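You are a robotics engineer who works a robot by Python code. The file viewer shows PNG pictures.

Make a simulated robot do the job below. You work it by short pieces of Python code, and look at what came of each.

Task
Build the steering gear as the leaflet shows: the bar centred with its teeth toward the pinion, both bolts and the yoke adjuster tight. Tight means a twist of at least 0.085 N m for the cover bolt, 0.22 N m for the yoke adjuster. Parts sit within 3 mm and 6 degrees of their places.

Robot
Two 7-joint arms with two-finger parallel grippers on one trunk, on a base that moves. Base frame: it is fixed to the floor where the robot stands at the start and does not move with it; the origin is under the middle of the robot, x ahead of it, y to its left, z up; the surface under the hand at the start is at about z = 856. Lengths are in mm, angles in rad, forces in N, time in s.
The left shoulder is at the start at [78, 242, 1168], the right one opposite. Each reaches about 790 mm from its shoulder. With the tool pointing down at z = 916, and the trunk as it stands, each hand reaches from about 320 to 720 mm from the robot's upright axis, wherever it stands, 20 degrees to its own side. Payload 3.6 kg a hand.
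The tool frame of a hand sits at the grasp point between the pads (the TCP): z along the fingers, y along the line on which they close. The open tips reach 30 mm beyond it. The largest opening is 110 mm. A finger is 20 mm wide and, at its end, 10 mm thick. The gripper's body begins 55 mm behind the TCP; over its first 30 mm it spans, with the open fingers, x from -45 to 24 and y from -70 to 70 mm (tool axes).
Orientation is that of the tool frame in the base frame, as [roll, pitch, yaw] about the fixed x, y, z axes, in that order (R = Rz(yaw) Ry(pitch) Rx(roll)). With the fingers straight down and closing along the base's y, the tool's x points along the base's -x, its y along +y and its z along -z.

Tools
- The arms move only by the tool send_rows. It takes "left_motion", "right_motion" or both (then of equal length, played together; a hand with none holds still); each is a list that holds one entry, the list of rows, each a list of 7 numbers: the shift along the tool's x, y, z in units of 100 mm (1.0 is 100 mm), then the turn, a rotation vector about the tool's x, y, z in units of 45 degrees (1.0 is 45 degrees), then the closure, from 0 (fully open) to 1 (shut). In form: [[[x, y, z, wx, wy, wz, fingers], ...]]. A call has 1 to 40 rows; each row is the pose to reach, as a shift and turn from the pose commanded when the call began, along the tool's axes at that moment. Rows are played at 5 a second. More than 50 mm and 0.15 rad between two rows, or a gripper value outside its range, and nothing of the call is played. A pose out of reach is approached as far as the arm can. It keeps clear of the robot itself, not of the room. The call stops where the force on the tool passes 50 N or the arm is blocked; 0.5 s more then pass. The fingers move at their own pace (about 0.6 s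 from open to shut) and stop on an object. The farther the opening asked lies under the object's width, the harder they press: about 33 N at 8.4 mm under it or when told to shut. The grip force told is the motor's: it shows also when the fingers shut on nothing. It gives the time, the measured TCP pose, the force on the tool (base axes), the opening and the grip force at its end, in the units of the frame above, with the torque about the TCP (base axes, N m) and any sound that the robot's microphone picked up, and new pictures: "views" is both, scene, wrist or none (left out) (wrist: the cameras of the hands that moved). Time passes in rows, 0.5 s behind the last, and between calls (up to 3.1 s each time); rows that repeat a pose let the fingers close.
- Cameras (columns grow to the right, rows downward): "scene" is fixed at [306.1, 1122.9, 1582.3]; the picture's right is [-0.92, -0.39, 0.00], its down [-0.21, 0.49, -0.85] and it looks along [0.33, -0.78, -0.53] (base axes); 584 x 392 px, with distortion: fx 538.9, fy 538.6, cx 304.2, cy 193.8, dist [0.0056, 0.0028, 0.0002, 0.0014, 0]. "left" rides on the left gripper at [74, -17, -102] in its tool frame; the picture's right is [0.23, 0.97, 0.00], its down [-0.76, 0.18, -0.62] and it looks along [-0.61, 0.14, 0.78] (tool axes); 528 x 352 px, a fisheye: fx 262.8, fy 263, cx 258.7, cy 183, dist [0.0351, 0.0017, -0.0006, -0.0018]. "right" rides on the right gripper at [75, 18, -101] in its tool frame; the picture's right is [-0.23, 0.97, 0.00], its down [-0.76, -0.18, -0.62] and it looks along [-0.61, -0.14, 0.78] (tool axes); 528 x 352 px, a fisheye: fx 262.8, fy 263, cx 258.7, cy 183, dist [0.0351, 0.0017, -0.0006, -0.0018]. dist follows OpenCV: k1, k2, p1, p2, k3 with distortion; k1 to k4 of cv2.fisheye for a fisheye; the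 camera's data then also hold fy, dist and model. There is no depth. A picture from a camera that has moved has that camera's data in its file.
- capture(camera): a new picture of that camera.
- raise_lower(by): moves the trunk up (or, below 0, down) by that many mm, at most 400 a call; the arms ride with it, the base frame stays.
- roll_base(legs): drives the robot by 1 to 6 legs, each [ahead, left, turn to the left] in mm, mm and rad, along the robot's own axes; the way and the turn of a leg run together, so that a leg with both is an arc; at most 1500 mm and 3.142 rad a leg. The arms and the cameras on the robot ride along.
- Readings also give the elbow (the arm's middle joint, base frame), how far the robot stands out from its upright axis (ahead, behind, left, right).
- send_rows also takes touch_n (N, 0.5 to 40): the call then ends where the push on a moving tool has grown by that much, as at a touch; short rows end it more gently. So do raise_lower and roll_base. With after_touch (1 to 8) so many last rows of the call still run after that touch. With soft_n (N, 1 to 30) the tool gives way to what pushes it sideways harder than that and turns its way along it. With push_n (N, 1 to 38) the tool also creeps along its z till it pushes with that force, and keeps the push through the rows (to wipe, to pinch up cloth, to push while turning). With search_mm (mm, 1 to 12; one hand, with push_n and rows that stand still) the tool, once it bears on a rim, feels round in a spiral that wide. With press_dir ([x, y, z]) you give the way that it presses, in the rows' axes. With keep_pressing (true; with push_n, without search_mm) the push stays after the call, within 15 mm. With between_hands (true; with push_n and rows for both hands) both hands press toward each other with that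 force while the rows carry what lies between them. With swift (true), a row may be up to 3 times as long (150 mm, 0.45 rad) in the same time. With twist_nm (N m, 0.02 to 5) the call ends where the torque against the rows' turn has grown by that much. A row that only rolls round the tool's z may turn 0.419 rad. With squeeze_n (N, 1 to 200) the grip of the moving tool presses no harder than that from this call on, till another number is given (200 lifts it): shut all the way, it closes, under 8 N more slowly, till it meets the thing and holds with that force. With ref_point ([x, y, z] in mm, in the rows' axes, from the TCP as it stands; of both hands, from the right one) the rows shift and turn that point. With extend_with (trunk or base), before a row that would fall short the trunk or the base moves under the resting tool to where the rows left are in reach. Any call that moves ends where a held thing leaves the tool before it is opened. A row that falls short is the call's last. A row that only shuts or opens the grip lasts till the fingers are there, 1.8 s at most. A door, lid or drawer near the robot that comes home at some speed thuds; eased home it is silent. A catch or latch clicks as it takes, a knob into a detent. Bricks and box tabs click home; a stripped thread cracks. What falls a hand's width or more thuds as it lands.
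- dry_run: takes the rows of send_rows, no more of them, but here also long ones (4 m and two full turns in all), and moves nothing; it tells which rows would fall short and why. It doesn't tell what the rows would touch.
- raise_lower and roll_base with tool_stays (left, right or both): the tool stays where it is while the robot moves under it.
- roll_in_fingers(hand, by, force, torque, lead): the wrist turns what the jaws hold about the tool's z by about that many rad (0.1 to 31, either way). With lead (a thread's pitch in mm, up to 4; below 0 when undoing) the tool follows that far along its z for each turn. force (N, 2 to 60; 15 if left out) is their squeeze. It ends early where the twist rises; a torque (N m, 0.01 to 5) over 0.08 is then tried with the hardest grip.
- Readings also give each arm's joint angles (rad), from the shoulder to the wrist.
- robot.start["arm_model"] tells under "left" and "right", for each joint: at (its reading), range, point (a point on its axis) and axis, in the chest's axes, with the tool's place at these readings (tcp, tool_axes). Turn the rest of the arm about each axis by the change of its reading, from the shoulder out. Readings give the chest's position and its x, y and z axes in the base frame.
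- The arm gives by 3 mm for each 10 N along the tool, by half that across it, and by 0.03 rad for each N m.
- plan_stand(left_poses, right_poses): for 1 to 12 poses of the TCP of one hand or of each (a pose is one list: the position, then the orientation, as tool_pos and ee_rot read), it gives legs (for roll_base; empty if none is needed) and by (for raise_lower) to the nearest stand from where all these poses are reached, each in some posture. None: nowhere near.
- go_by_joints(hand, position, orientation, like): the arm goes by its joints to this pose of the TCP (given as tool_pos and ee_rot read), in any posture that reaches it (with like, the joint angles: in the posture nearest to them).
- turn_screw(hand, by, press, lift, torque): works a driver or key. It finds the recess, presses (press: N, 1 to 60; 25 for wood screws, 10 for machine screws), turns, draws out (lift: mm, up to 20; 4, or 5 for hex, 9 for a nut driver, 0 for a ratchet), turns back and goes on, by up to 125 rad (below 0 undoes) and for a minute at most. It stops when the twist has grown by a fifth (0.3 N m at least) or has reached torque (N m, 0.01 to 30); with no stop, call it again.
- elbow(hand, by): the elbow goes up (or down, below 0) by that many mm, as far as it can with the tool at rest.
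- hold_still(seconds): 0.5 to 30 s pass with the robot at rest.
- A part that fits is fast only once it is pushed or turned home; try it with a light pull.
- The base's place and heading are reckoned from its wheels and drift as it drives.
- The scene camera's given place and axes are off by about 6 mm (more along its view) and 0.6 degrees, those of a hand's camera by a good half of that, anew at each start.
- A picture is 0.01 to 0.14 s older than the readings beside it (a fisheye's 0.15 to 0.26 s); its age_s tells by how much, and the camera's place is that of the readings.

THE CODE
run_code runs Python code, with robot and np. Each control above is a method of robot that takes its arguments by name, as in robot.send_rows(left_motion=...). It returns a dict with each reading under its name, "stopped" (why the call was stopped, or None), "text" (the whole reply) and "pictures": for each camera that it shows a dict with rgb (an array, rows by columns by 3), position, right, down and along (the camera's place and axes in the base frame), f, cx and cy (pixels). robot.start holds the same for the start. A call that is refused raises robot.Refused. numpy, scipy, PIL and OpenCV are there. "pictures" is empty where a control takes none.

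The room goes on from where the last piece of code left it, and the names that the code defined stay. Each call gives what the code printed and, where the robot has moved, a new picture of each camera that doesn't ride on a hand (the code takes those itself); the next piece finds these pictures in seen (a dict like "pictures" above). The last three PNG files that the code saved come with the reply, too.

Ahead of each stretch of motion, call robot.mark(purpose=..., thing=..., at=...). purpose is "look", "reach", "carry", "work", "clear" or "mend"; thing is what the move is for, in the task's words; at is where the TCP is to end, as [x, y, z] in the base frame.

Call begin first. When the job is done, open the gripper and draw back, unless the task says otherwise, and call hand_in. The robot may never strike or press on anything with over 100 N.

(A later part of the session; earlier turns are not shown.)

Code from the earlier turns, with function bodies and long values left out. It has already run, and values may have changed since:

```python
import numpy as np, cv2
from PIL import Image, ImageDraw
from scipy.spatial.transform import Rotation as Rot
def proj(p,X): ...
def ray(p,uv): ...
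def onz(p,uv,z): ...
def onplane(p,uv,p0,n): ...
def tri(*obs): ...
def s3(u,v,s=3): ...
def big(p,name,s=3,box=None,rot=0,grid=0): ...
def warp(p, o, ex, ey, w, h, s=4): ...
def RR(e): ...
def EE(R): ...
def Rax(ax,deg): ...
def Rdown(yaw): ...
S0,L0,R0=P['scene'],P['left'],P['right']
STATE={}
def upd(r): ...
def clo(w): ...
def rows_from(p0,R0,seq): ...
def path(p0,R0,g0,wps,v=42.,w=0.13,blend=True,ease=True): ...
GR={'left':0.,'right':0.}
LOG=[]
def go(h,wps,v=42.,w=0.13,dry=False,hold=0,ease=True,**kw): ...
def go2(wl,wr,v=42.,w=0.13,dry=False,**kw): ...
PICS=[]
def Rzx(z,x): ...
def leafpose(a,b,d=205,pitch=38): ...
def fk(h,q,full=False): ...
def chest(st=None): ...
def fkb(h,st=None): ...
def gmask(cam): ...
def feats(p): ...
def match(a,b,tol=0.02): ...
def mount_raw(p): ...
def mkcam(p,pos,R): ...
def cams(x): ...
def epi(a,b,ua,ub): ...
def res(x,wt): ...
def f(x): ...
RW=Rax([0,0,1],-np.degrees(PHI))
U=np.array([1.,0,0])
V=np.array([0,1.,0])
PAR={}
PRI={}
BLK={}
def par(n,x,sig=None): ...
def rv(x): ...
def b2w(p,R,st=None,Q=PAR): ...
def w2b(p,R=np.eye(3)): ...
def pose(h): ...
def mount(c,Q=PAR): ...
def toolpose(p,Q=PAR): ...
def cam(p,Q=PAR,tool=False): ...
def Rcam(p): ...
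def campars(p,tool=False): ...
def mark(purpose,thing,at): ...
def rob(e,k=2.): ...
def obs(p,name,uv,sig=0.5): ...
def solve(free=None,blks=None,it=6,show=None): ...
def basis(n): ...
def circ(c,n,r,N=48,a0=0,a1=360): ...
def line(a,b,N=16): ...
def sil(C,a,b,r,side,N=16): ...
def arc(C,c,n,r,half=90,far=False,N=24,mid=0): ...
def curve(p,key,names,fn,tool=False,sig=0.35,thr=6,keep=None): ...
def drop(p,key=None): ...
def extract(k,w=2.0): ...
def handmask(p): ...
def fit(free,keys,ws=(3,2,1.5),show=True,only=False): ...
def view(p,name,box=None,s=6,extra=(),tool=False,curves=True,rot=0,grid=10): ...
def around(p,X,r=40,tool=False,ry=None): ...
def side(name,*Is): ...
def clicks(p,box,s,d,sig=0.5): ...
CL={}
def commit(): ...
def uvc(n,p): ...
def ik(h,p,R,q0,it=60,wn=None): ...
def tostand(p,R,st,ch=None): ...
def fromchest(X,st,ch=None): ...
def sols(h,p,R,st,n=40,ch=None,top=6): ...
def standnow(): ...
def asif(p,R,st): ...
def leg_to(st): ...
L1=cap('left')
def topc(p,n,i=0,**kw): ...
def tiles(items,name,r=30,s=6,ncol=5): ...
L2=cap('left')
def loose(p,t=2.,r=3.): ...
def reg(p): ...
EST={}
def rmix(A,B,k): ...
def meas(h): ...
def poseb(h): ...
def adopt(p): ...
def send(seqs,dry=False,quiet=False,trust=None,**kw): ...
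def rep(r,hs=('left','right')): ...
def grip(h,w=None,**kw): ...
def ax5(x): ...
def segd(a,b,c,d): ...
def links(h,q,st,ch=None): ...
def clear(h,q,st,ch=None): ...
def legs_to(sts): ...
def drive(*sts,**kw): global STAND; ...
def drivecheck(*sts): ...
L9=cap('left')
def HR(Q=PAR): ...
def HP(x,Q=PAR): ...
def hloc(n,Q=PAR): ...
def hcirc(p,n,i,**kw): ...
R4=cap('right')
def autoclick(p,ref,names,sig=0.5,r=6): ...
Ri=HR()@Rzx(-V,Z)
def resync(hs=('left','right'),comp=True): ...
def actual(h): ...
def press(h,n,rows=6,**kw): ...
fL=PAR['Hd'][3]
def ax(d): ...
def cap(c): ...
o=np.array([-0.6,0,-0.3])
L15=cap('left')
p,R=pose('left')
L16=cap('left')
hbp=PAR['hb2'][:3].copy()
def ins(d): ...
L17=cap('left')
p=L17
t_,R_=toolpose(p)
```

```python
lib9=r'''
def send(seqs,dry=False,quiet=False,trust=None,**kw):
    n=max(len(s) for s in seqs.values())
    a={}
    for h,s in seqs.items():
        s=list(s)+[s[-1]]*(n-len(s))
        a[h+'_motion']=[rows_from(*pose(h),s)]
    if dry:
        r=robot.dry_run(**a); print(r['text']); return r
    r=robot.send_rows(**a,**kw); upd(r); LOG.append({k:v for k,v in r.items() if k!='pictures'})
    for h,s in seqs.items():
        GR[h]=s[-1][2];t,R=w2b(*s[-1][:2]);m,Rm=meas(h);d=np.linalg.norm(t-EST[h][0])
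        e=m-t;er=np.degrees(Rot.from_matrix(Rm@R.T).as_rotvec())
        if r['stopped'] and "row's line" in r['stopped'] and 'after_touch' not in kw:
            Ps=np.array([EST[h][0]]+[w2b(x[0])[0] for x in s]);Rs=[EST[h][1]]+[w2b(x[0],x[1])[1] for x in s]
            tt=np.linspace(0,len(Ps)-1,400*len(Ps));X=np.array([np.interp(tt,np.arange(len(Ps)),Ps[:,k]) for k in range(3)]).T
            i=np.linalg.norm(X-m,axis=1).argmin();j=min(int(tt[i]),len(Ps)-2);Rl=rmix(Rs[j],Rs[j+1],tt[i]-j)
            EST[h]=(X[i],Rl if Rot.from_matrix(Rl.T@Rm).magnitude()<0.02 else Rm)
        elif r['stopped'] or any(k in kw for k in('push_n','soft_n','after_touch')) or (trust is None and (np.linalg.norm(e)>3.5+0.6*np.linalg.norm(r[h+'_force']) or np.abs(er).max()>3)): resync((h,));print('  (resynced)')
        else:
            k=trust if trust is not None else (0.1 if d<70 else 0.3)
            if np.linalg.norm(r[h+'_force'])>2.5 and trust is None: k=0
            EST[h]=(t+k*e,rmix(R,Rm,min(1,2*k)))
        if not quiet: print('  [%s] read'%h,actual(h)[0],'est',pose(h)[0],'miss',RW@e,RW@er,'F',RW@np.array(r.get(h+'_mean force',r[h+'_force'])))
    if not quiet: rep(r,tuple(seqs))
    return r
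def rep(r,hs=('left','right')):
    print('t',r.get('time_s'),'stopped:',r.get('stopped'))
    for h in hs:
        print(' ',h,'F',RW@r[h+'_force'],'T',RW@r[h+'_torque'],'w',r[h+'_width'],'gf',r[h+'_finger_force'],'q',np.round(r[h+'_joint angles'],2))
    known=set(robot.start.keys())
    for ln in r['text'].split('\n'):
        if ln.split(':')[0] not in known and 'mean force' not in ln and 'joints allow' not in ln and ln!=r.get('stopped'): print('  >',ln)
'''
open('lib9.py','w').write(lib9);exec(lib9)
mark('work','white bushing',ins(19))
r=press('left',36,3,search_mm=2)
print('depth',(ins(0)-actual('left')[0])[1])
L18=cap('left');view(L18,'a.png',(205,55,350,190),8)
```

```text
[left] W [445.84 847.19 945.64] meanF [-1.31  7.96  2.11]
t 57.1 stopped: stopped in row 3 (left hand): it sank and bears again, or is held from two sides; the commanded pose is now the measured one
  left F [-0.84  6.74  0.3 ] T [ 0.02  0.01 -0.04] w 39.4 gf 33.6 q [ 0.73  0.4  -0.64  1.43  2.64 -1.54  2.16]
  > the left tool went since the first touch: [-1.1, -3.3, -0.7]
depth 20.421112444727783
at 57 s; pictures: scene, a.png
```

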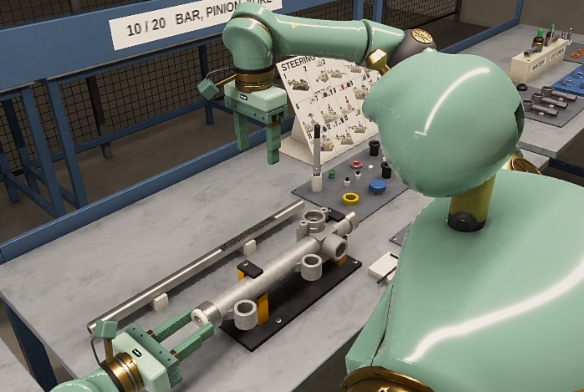

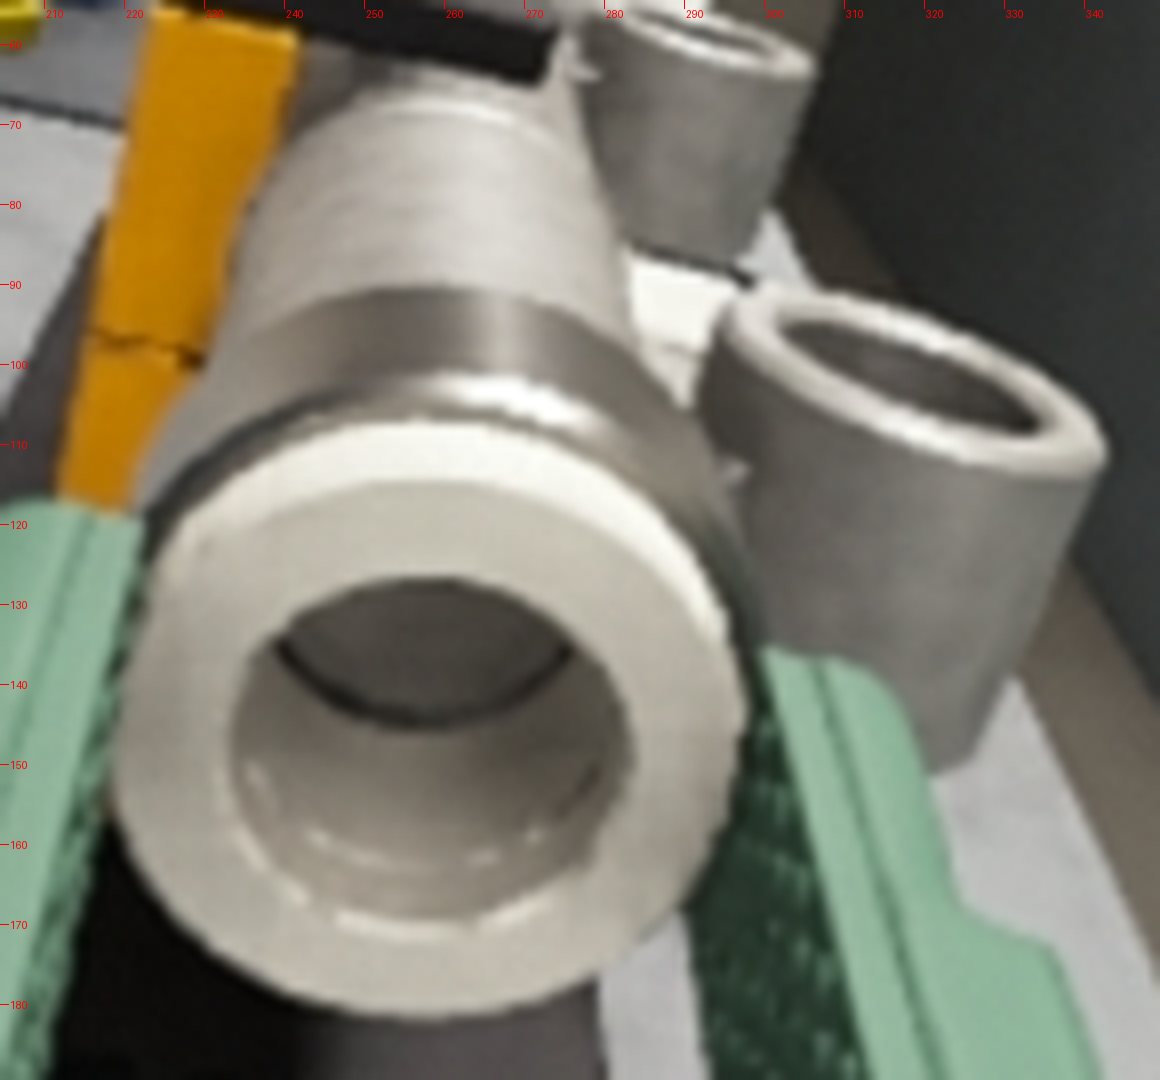

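```python
resync(('left',),comp=False)
p,R=pose('left');pin=p.copy()
r=send({'left':[(p-R[:,2]*d,R,1.) for d in(2,4,5.5,5.5,5.5)]})
L19=cap('left')
side('a.png',*[view(p,'tmp.jpg',(205,55,350,190),6) for p in(L18,L19)])
```

```text
[left] read [445.25 849.86 945.44] est [445.68 852.41 945.5 ] miss [-0.5  -2.83 -0.06] [-0.05  0.03  0.06] F [ 0.13  0.27 -0.04]
t 58.2 stopped: None
  left F [ 0.43 -0.58 -0.4 ] T [0.02 0.02 0.01] w 39.4 gf 32.7 q [ 0.73  0.4  -0.64  1.43  2.64 -1.54  2.16]
at 58 s; pictures: scene, a.png
```

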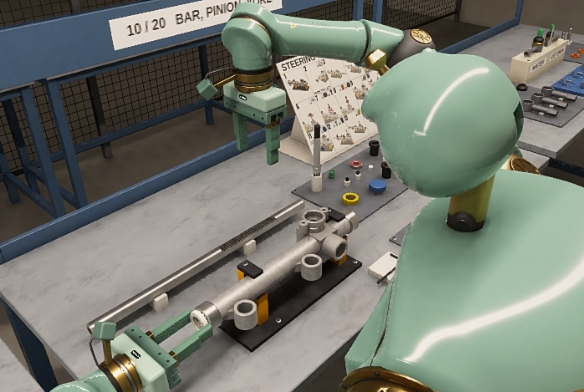

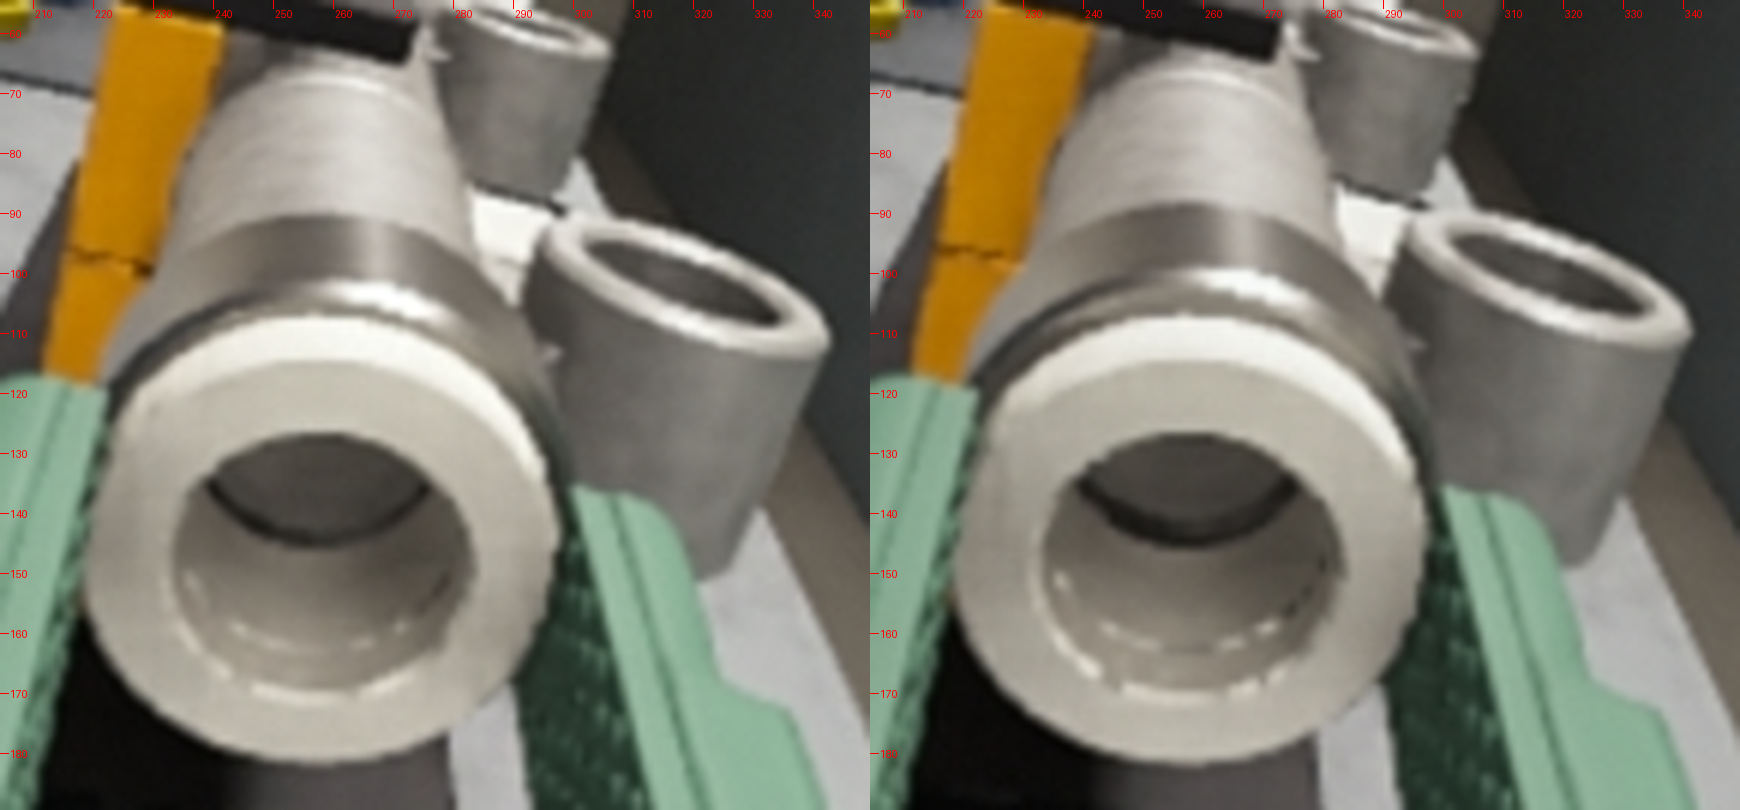

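```python
resync(('left',));p,R=pose('left')
o=np.array([-0.2,0,-0.3])
mark('work','white bushing',ax(8))
r=send({'left':[(ax(0)+o,Ri,1.),(ax(-2)+o,Ri,1.),(ax(-2)+o,Ri,1.),(ax(-1)+o,Ri,clo(47)),(ax(5)+o,Ri,clo(47)),(ax(12)+o,Ri,clo(47)),(ax(13)+o,Ri,clo(47)),(ax(13)+o,Ri,clo(31)),(ax(10)+o,Ri,clo(31)),(ax(7)+o,Ri,clo(31)),(ax(5)+o,Ri,clo(31)),(ax(5)+o,Ri,clo(31))]})
print(actual('left')[0]-ax(0))
L20=cap('left');S5=cap('scene')
view(L20,'a.png',(205,55,350,190),6)
big(S0,'b.png',7,(75,190,315,345),grid=10)
```

```text
[left] read [445.12 854.09 945.44] est [445.63 851.27 945.24] miss [-0.49  2.83  0.2 ] [ 0.14 -0.31  0.22] F [-0.94  7.02  0.9 ]
t 61.3 stopped: None
  left F [-0.94  7.02  0.9 ] T [-0.06  0.01  0.02] w 30.6 gf 0.0 q [ 0.74  0.41 -0.64  1.43  2.63 -1.55  2.15]
[-0.78  7.82 -0.1 ]
at 61 s; pictures: scene, a.png, b.png
```

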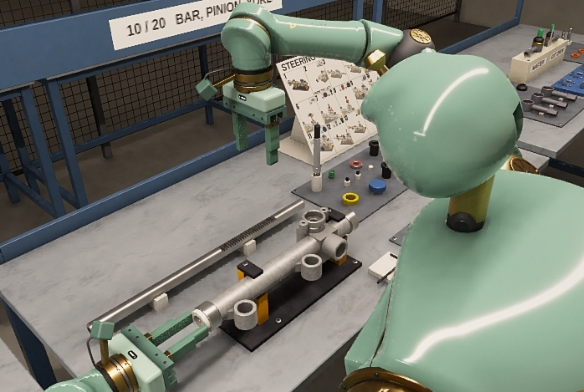

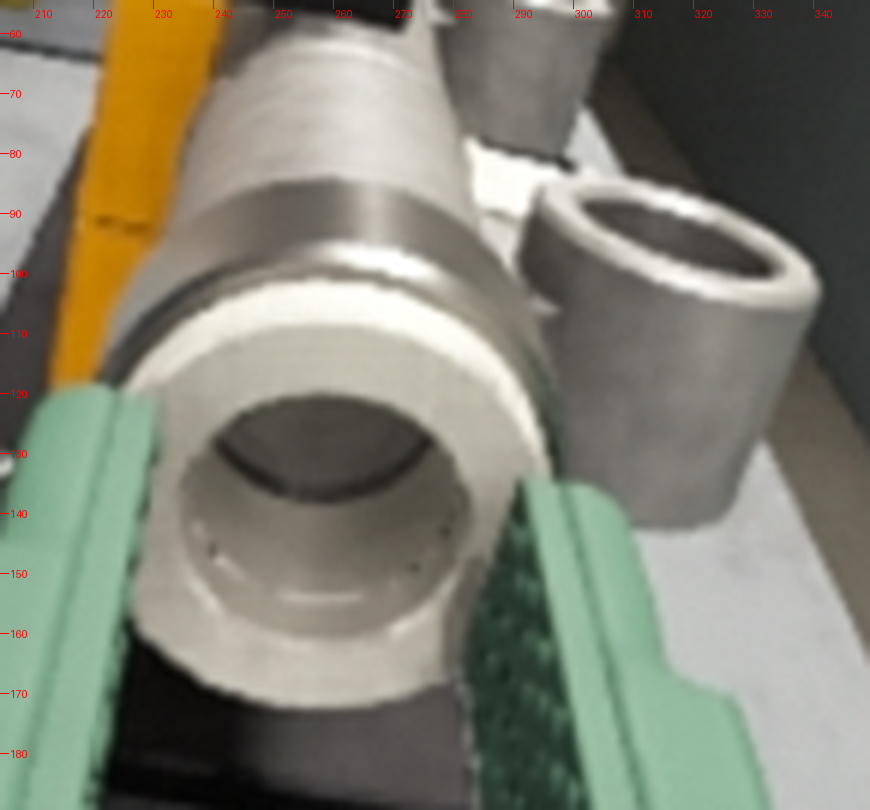

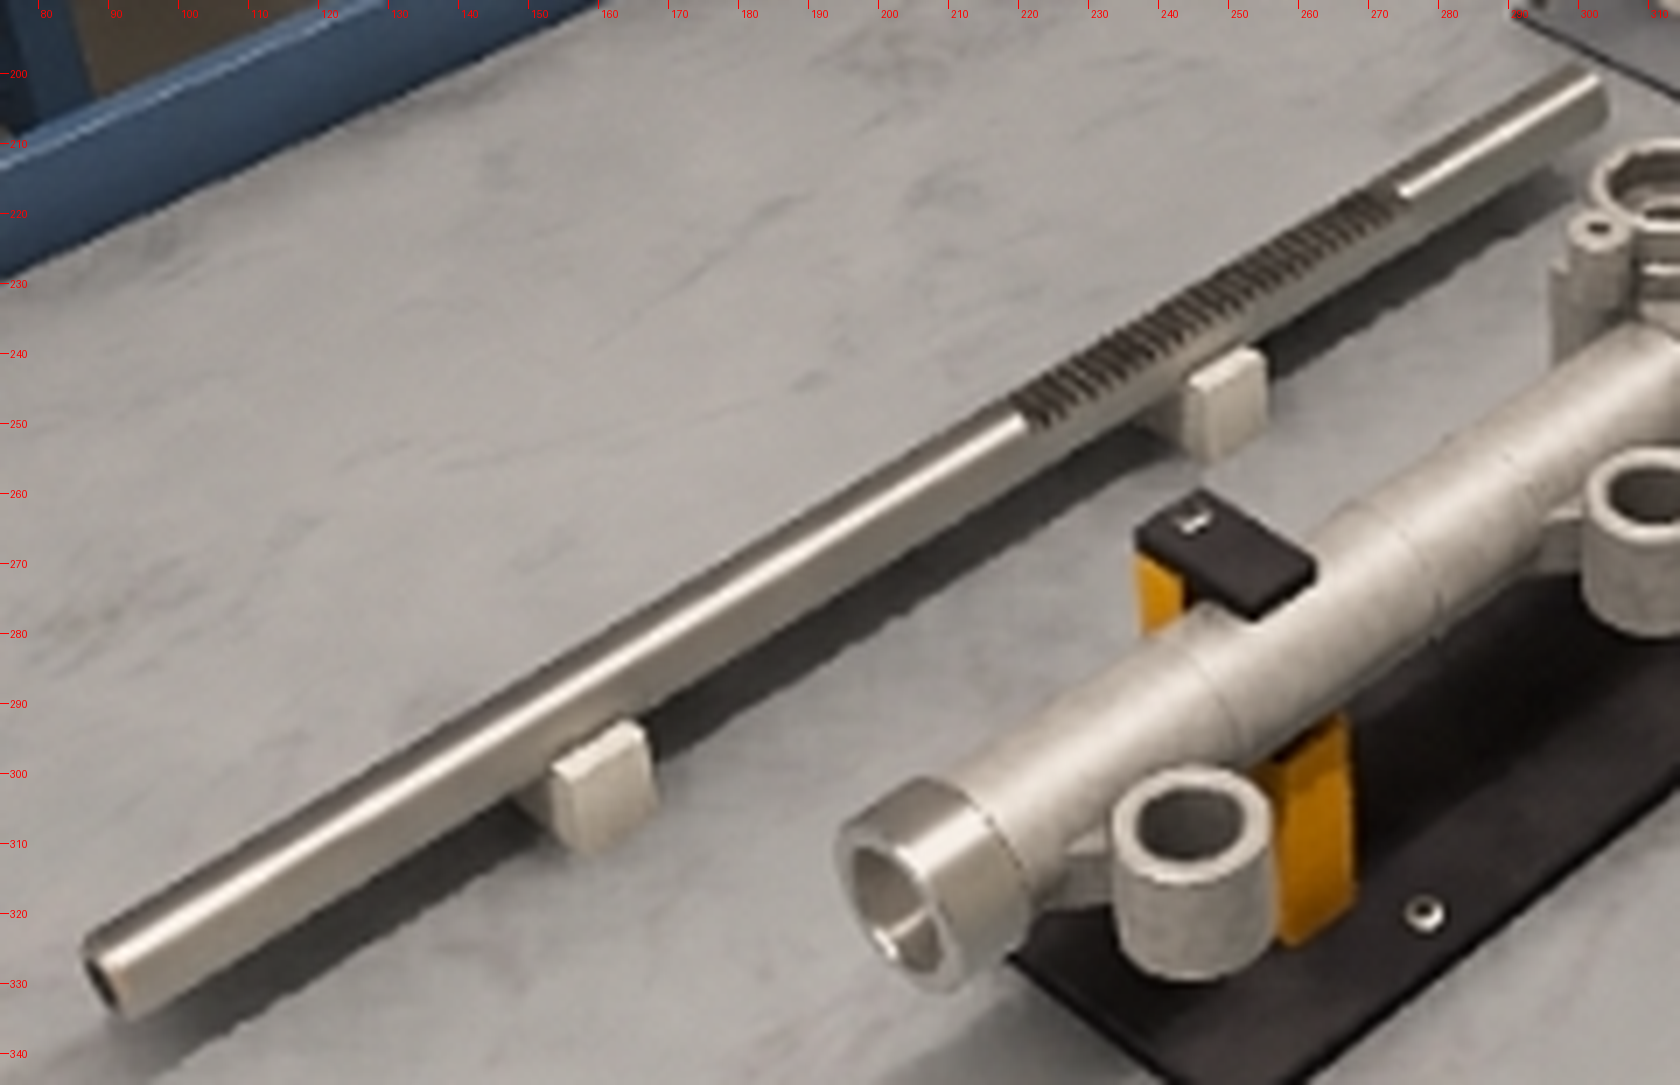

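```python
clicks(S0,(75,190),7,dict(barL=(103,978),tthR=(1386,192),tthL=(1026,413)),0.8)
clicks(L1,(0,0),3,dict(barR=(737,511)),0.8);clicks(L2,(0,0),3,dict(barR=(1452,394)),1)
clicks(R0,(340,0),7,dict(tthR=(757,1115),tthL=(1047,1184)),0.8)
clicks(R4,(0,0),3,dict(tthL=(956,47)),0.6)
clicks(L0,(190,60),7,dict(tthR=(353,1162)),0.8)
commit();solve(['barR','tthR','tthL'],show=True)
z0=PAR['barR'][2];print(onz(cam(S0),uvc('barL',S0),z0),onz(cam(S0),uvc('barL',S0),z0-3))
```

```text
cost 8 n 16 last step 0.02
  barR [633.4  387.08 883.07] +- [1.7  1.66 2.65]
  tthR [627.84 483.78 893.44] +- [1.52 1.3  1.63]
  tthL [626.28 639.98 895.07] +- [0.88 0.79 1.77]
[626.95 932.92 883.07] [630.08 931.94 880.07]
at 61 s; pictures: none, as the robot has not moved
```

```python
par('bar',[630,883,10,387,933],[5,5,20,10,10]);par('rbar',[11.5],1)
def BP(v,Q=PAR): b=Q['bar'];return np.array([b[0]-(v-660)*b[2]*1e-3,v,b[1]])
def barsil(p,v0,v1,sides=(1,-1),**kw):
    for s in sides: curve(p,'bar%d%d'%(s,v0),['bar','rbar'],lambda Q,C,s=s:sil(C,BP(v0,Q),BP(v1,Q),Q['rbar'][0],s,20),**kw)
barsil(S0,395,475);barsil(S0,660,760);barsil(S0,830,925);barsil(L1,395,470);barsil(L0,395,470);barsil(R4,642,660);barsil(L9,650,745);barsil(L9,400,470);barsil(R0,430,480);barsil(R0,650,760)
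curve(S0,'barL',['bar','rbar'],lambda Q,C:arc(C,BP(Q['bar'][4]-1,Q),V,Q['rbar'][0],75,far=True))
for p in(L1,L2,L0): curve(p,'barR',['bar','rbar'],lambda Q,C:arc(C,BP(Q['bar'][3]+1,Q),V,Q['rbar'][0],75,far=True))
for p in(S0,L9): curve(p,'barR',['bar','rbar'],lambda Q,C:arc(C,BP(Q['bar'][3]+1,Q),V,Q['rbar'][0],75))
fit(['bar','rbar'],lambda k:k[1].startswith('bar'),(3,2,1.5))
tiles([(S0,BP(920)),(S0,BP(700)),(S0,BP(400)),(L1,BP(410)),(L2,BP(400)),(R4,BP(625)),(L9,BP(700)),(L9,BP(420)),(L0,BP(420)),(R0,BP(470))],'a.png',28,6,5)
```

```text
cost 45 n 439 last step 0.01
  bar [627.42 884.61  14.3  385.61 934.3 ] +- [0.19 0.25 0.48 0.3  0.47]
  rbar [12.37] +- [0.06]
at 61 s; pictures: a.png
```

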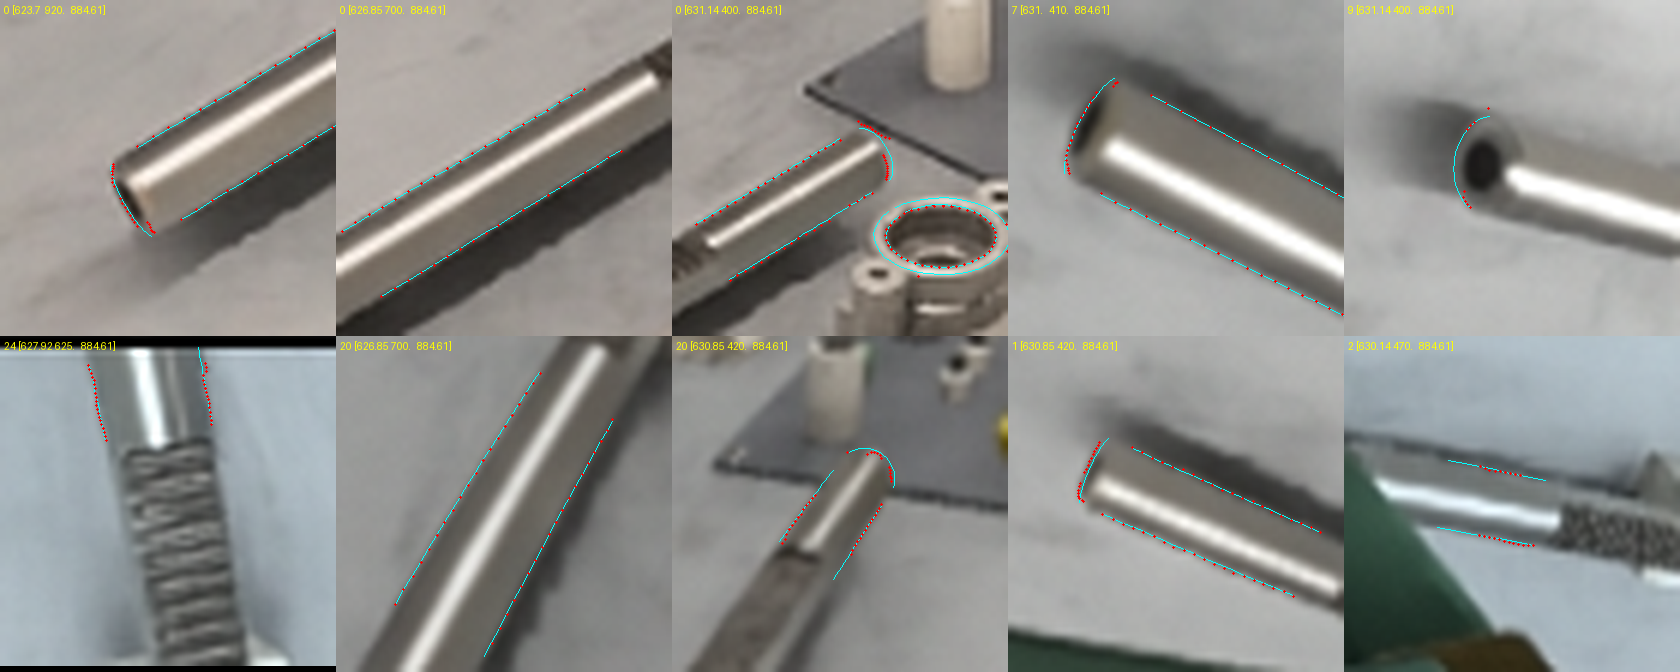

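```python
Rb=HR()@Rdown(-90)
g=BP(662)
mark('reach','bar',g+[0,0,70])
r=go('right',[(g+[0,0,70],Rb,clo(46))],hold=1)
R5=cap('right');barsil(R5,645,735)
view(R5,'a.png',s=3)
print(RW@STATE['left_force'],STATE['chest position'])
```

```text
[right] read [626.31 661.81 955.72] est [627.07 661.94 954.94] miss [-1.09 -0.18  1.11] [-0.1  -0.21  0.21] F [ 0.05  0.44 -0.4 ]
t 63.7 stopped: None
  right F [ 0.05  0.44 -0.4 ] T [ 0.01 -0.01 -0.03] w 46.3 gf 0.1 q [ 1.79  0.48 -1.74  1.23 -2.02  1.75 -1.14]
[-0.72  7.85  1.7 ] [301.1, 644.4, 1167.5]
at 64 s; pictures: scene, a.png
```

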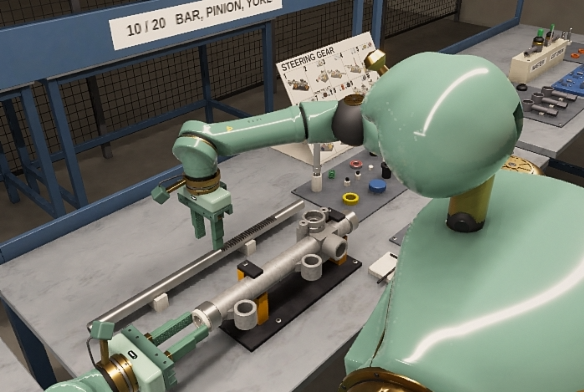

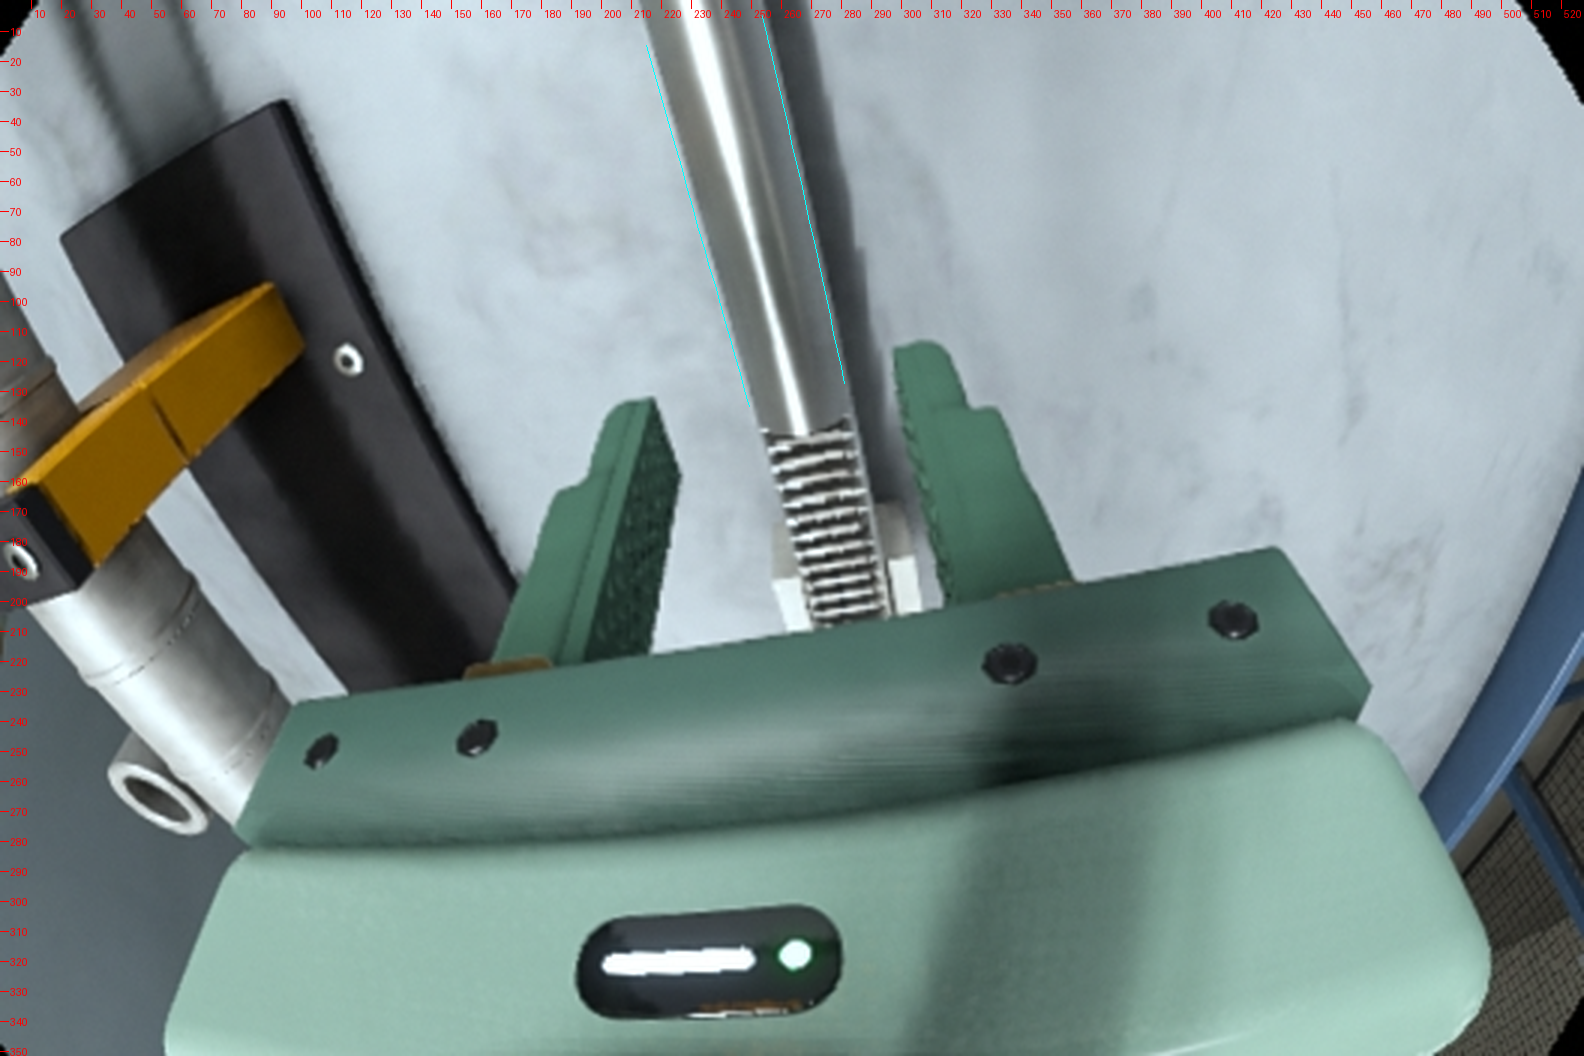

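```python
clicks(R5,(0,0),3,dict(psFL=(348,360),csL=(21,559),eye1=(157,797)),0.6);clicks(R4,(0,0),3,dict(psFL=(657,28)),0.6);commit()
barsil(R5,645,735,thr=4)
for i in(0,1): topc(R5,'eye1',i)
fit(None,lambda k:k[0]==R5['id'],(3,2,1.5),show=['bar','rbar','e%d'%R5['id'],'d2','mright','H','Hd'])
I=warp(cam(R5),BP(670)+[-25,0,9],U,-V,50,100,12);Image.fromarray(I).save('a.png')
view(R5,'b.png',(235,120,315,215),14)
```

```text
cost 1511 n 6122 last step 0.02
  bar [627.9  885.33  12.48 385.14 935.37] +- [0.95 0.75 1.79 0.63 1.44]
  rbar [12.32] +- [0.06]
  e36 [ 1.65  0.66  0.83 -0.21  0.69 -1.63] +- [0.47 0.55 0.41 1.91 1.75 1.65]
  d2 [ 4.02  5.61  0.39  0.56 -0.22  3.81] +- [1.   1.13 0.42 0.64 0.67 2.05]
  mright [ 1.39  5.87 -5.8  -4.23 -2.72 -3.21 -0.5 ] +- [0.34 0.39 0.84 1.63 1.6  1.3  1.71]
  H [451.15 523.07 945.54  13.68] +- [0.71 0.69 0.64 1.67]
  Hd [ 18.87  46.48 -95.22 294.12 -50.59 -41.89  14.63  74.76 238.51  30.08] +- [0.21 0.31 0.37 0.66 0.33 0.19 0.25 0.25 0.54 0.21]
at 64 s; pictures: a.png, b.png
```

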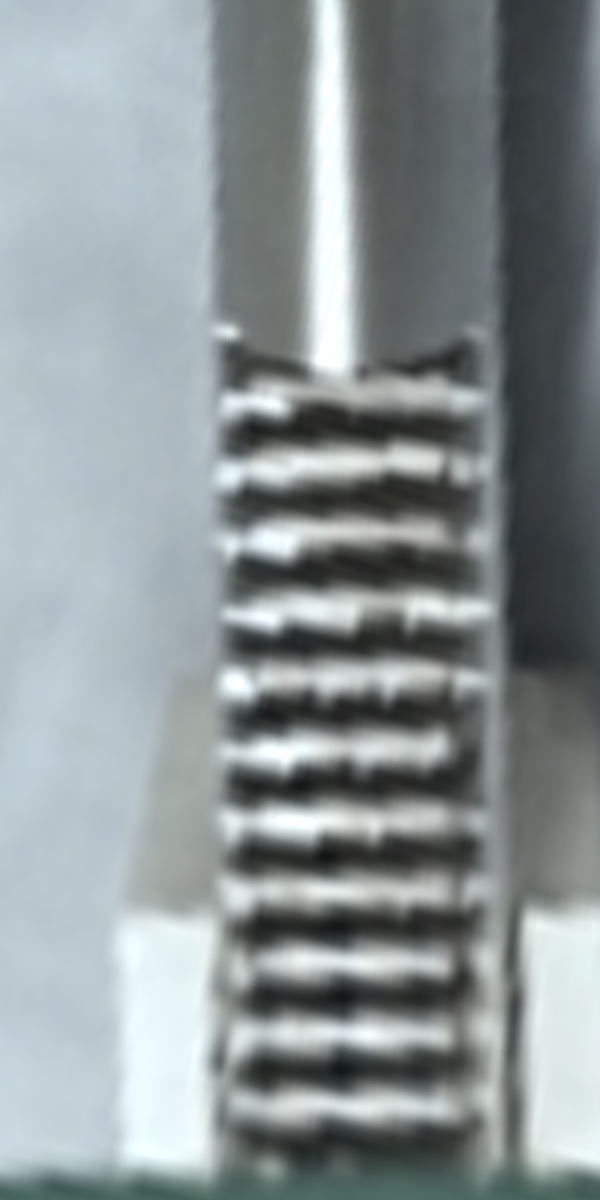

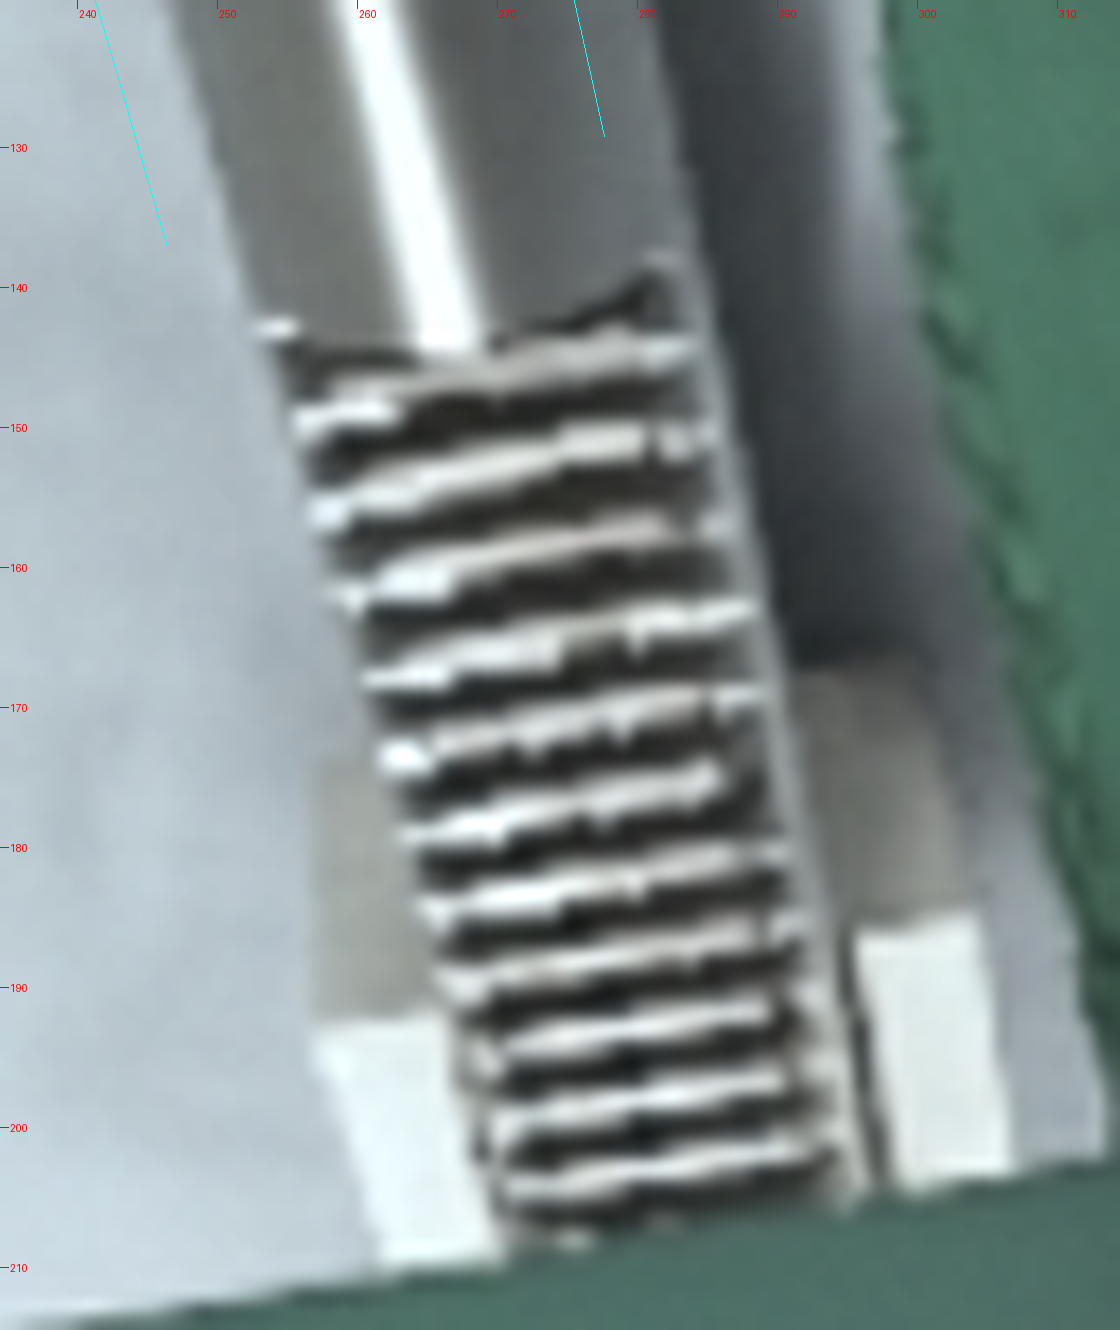

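```python
def resid(f=lambda k:True,top=15):
    o=[]
    for k,(ns,fn) in BLK.items():
        if f(k):
            r=fn(PAR)
            if len(r): o.append((round(float(r@r),1),len(r),k))
    for x in sorted(o,key=lambda x:-x[0])[:top]: print('  ',x)
resid(lambda k:len(k)>1 and k[1]==R5['id'])
for n in('psFL','csL','eye1'): print(n,PAR[n],[(i,(proj(cam(PICS[i]),PAR[n])[0]-uv).round(1)) for i,(uv,_) in CL[n].items()])
resid()
view(R5,'a.png',(0,150,130,290),8,extra=[PAR['csL'][None]])
```

```text
(23.7, 32, ('c', 36, 'eye10'))
   (20.2, 12, ('c', 36, 'bar1645'))
   (12.1, 40, ('c', 36, 'eye11'))
   (1.3, 2, ('o', 36, 'eye1'))
   (0.7, 1, ('c', 36, 'bar-1645'))
   (0.1, 2, ('o', 36, 'csL'))
   (0.1, 2, ('o', 36, 'psFL'))
psFL [496.25 677.97 858.01] [(36, array([-0.2, -0.1])), (24, array([0.2, 0.2]))]
csL [475.43 698.2  974.42] [(0, array([-0.3,  0.2])), (21, array([-0.1, -0. ])), (36, array([0.1, 0.2]))]
eye1 [408.24 597.25 960.14] [(0, array([ 0., -0.])), (7, array([0.1, 0.8])), (21, array([0. , 0.8])), (36, array([-0.3,  0.6]))]
   (94.0, 92, ('epi', 3, 4))
   (43.6, 63, ('epi', 3, 6))
   (40.6, 28, ('c', 7, 'endR0'))
   (37.8, 29, ('c', 17, 'bushB0'))
   (35.4, 40, ('c', 7, 'blue0'))
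   (35.0, 25, ('c', 19, 'hb0'))
   (28.1, 37, ('c', 30, 'eye20'))
   (24.5, 42, ('epi', 4, 5))
   (24.4, 34, ('c', 20, 'eye20'))
   (23.8, 26, ('c', 7, 'tower0'))
   (23.7, 32, ('c', 36, 'eye10'))
   (23.5, 33, ('c', 27, 'eye20'))
   (22.4, 53, ('c', 30, 'hb0'))
   (22.3, 30, ('c', 25, 'eye20'))
   (20.2, 53, ('epi', 5, 6))
at 64 s; pictures: a.png
```

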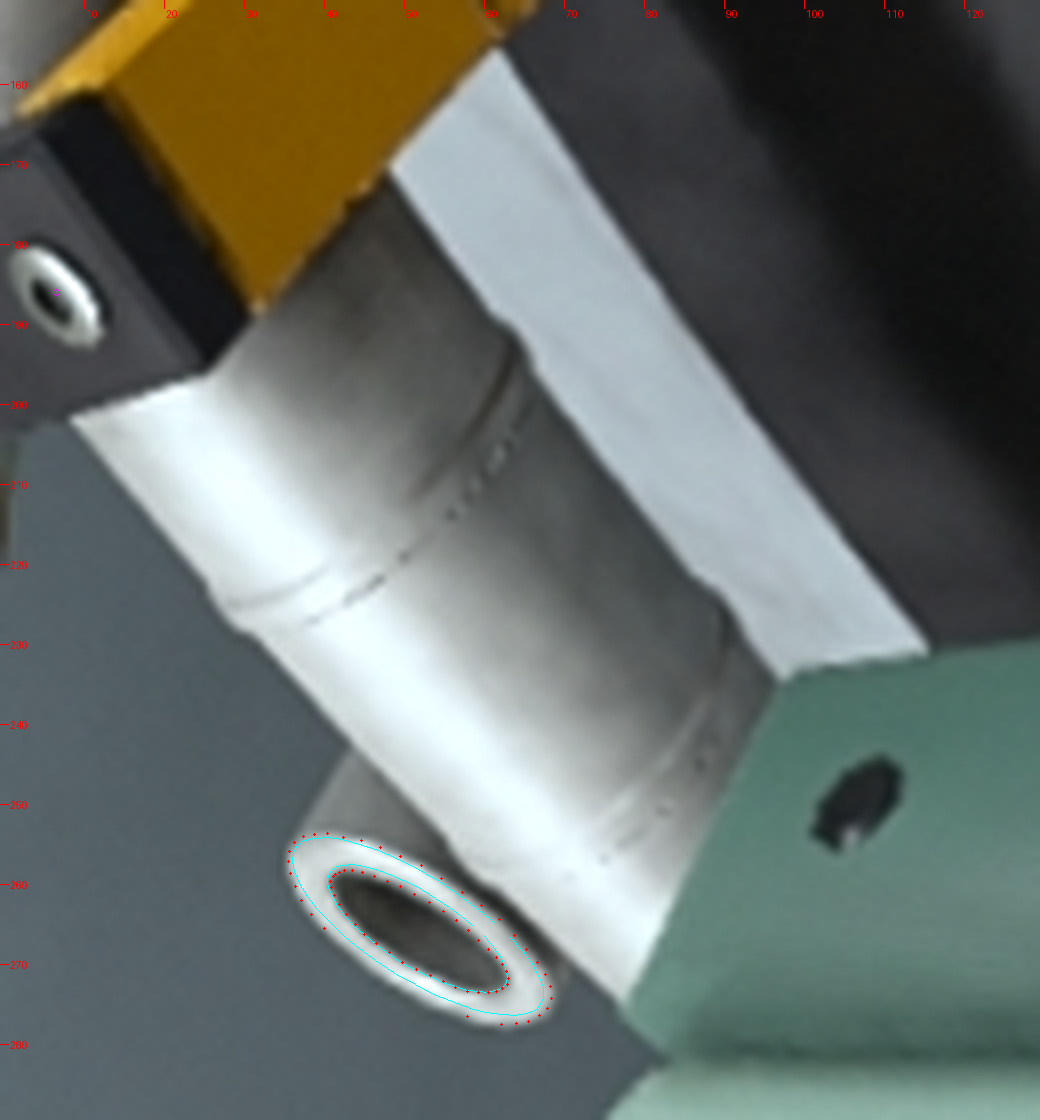

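```python
for c in('left','right','scene'):
    n='m'+c;PAR[n]=np.r_[PAR[n],0,0,0,0];PRI[n]=(np.r_[PRI[n][0],0,0,0,0],np.r_[PRI[n][1],1,1,3,1])
def cam(p,Q=PAR,tool=False):
    c=p['cam'];m=Q['m'+c]
    t,R=mount(c,Q)
    if c!='scene' and not tool:
        t0,R0_=toolpose(p,Q);t=t0+R0_@t;R=R0_@R
    k=1+m[6]*1e-3;d=p['dist'].copy();d[0]+=m[9]*1e-3
    return dict(f=p['f']*k,fy=p['fy']*k*(1+m[10]*1e-3),cx=p['cx']+m[7],cy=p['cy']+m[8],dist=d,model=p['model'],rgb=p['rgb'],position=t,R=R)
drop(R5,'bar')
def pin(p,key,names,fn,uvs,sig=0.5,tool=False):
    uvs=np.array(uvs,float)
    def f(Q):
        C=cam(p,Q,tool);P_=proj(C,fn(Q,C));o=[]
        for u in uvs:
            i=min(np.linalg.norm(P_-u,axis=1).argmin(),len(P_)-2);t=P_[i+1]-P_[i];t/=np.linalg.norm(t);o.append(((u-P_[i])@[-t[1],t[0]])/sig)
        return np.array(o)
    BLK['pin',p['id'],key]=(campars(p,tool)+names,f)
for s,uv in((1,[(281,120),(255,10)]),(-1,[(246.5,120),(215.5,10)])):
    C=cam(R5);print(s,proj(C,sil(C,BP(660),BP(740),12.3,s,3)))
```

```text
1 [[273.76 111.59]
 [261.73  59.16]
 [247.46   1.01]]
-1 [[241.41 119.83]
 [226.28  68.38]
 [209.42  11.13]]
at 64 s; pictures: none, as the robot has not moved
```

```python
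for s,uv in((1,[(281,120),(255.7,5)]),(-1,[(246.5,120),(215,10)])):
    pin(R5,'bar%d'%s,['bar','rbar'],lambda Q,C,s=s:sil(C,BP(640,Q),BP(750,Q),Q['rbar'][0],s,60),uv,0.7)
solve()
barsil(R5,645,735,thr=4)
for s in(1,-1): BLK.pop(('pin',R5['id'],'bar%d'%s))
fit(None,lambda k:k[0]==R5['id'] or k[1].startswith('bar'),(1.5,1.5),show=['bar','rbar','e%d'%R5['id'],'d2','mright','mleft','mscene','H','Hd'])
resid(lambda k:len(k)>1 and (k[1]==R5['id'] or str(k[-1]).startswith('bar')),8)
t_,R_=toolpose(R5);print('bar in tool',R_.T@(BP(662)-t_),R_.T@(BP(663)-BP(662))*1000)
view(R5,'a.png',(190,0,330,160),7)
```

```text
cost 1482 n 6166 last step 0.01
  bar [628.69 884.45  12.12 385.58 934.96] +- [0.96 0.74 1.85 0.65 1.5 ]
  rbar [12.43] +- [0.05]
  e36 [-0.35  0.16  0.24 -0.15  0.84 -0.15] +- [0.47 0.53 0.4  1.9  1.73 1.51]
  d2 [ 2.91  4.95  0.39  0.54 -0.17  3.31] +- [0.98 1.14 0.42 0.64 0.67 2.03]
  mright [ 1.01  5.94 -5.42 -3.3  -0.93 -2.87 -0.61  0.07 -0.01 -0.39  0.44] +- [0.36 0.41 0.86 2.33 2.67 1.32 2.07 0.7  0.57 1.46 0.8 ]
  mleft [ 0.81 -1.83  8.97 -7.82 -0.99  4.25  4.32  0.6  -0.12 -1.57 -0.07] +- [0.27 0.34 0.73 1.88 2.77 1.3  1.75 0.75 0.46 1.07 0.77]
  mscene [-4.94 -3.47 -6.42 -3.36  8.36  9.11 -0.25 -0.19 -0.01 -0.05 -0.02] +- [2.   1.86 3.67 2.26 2.23 1.54 2.75 0.96 0.98 2.99 0.97]
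  H [451.18 522.96 945.69  14.41] +- [0.72 0.71 0.64 1.73]
  Hd [ 18.87  46.33 -95.28 294.08 -50.54 -41.76  14.53  74.82 238.5   30.06] +- [0.21 0.32 0.38 0.68 0.33 0.19 0.25 0.25 0.55 0.21]
cost 1482 n 6166 last step 0.01
  bar [628.69 884.46  12.1  385.57 935.01] +- [0.96 0.74 1.85 0.65 1.5 ]
  rbar [12.42] +- [0.05]
  e36 [-0.35  0.17  0.24 -0.15  0.84 -0.15] +- [0.47 0.53 0.4  1.9  1.73 1.51]
  d2 [ 2.91  4.95  0.4   0.54 -0.17  3.29] +- [0.98 1.14 0.42 0.64 0.67 2.03]
  mright [ 1.01  5.94 -5.43 -3.3  -0.94 -2.87 -0.6   0.07 -0.01 -0.39  0.44] +- [0.36 0.41 0.86 2.33 2.67 1.32 2.07 0.7  0.57 1.46 0.8 ]
  mleft [ 0.81 -1.82  8.98 -7.79 -0.98  4.27  4.32  0.6  -0.12 -1.57 -0.08] +- [0.27 0.34 0.73 1.88 2.77 1.3  1.75 0.75 0.46 1.07 0.77]
  mscene [-4.94 -3.51 -6.43 -3.39  8.35  9.1  -0.27 -0.19 -0.01 -0.05 -0.01] +- [2.   1.86 3.66 2.26 2.23 1.54 2.75 0.96 0.98 2.99 0.97]
  H [451.18 522.96 945.7   14.39] +- [0.72 0.71 0.64 1.73]
  Hd [ 18.87  46.32 -95.28 294.09 -50.54 -41.76  14.53  74.82 238.5   30.06] +- [0.21 0.32 0.38 0.68 0.33 0.19 0.25 0.25 0.55 0.21]
   (20.6, 34, ('c', 36, 'eye10'))
   (13.1, 40, ('c', 36, 'eye11'))
   (8.4, 22, ('c', 0, 'barR'))
   (3.5, 22, ('c', 0, 'barL'))
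   (3.5, 18, ('c', 1, 'barR'))
   (3.3, 9, ('c', 9, 'barR'))
   (2.7, 21, ('c', 7, 'barR'))
   (2.6, 14, ('c', 20, 'barR'))
bar in tool [-0.15  1.25 71.12] [1000.07    2.06   -0.87]
at 64 s; pictures: a.png
```

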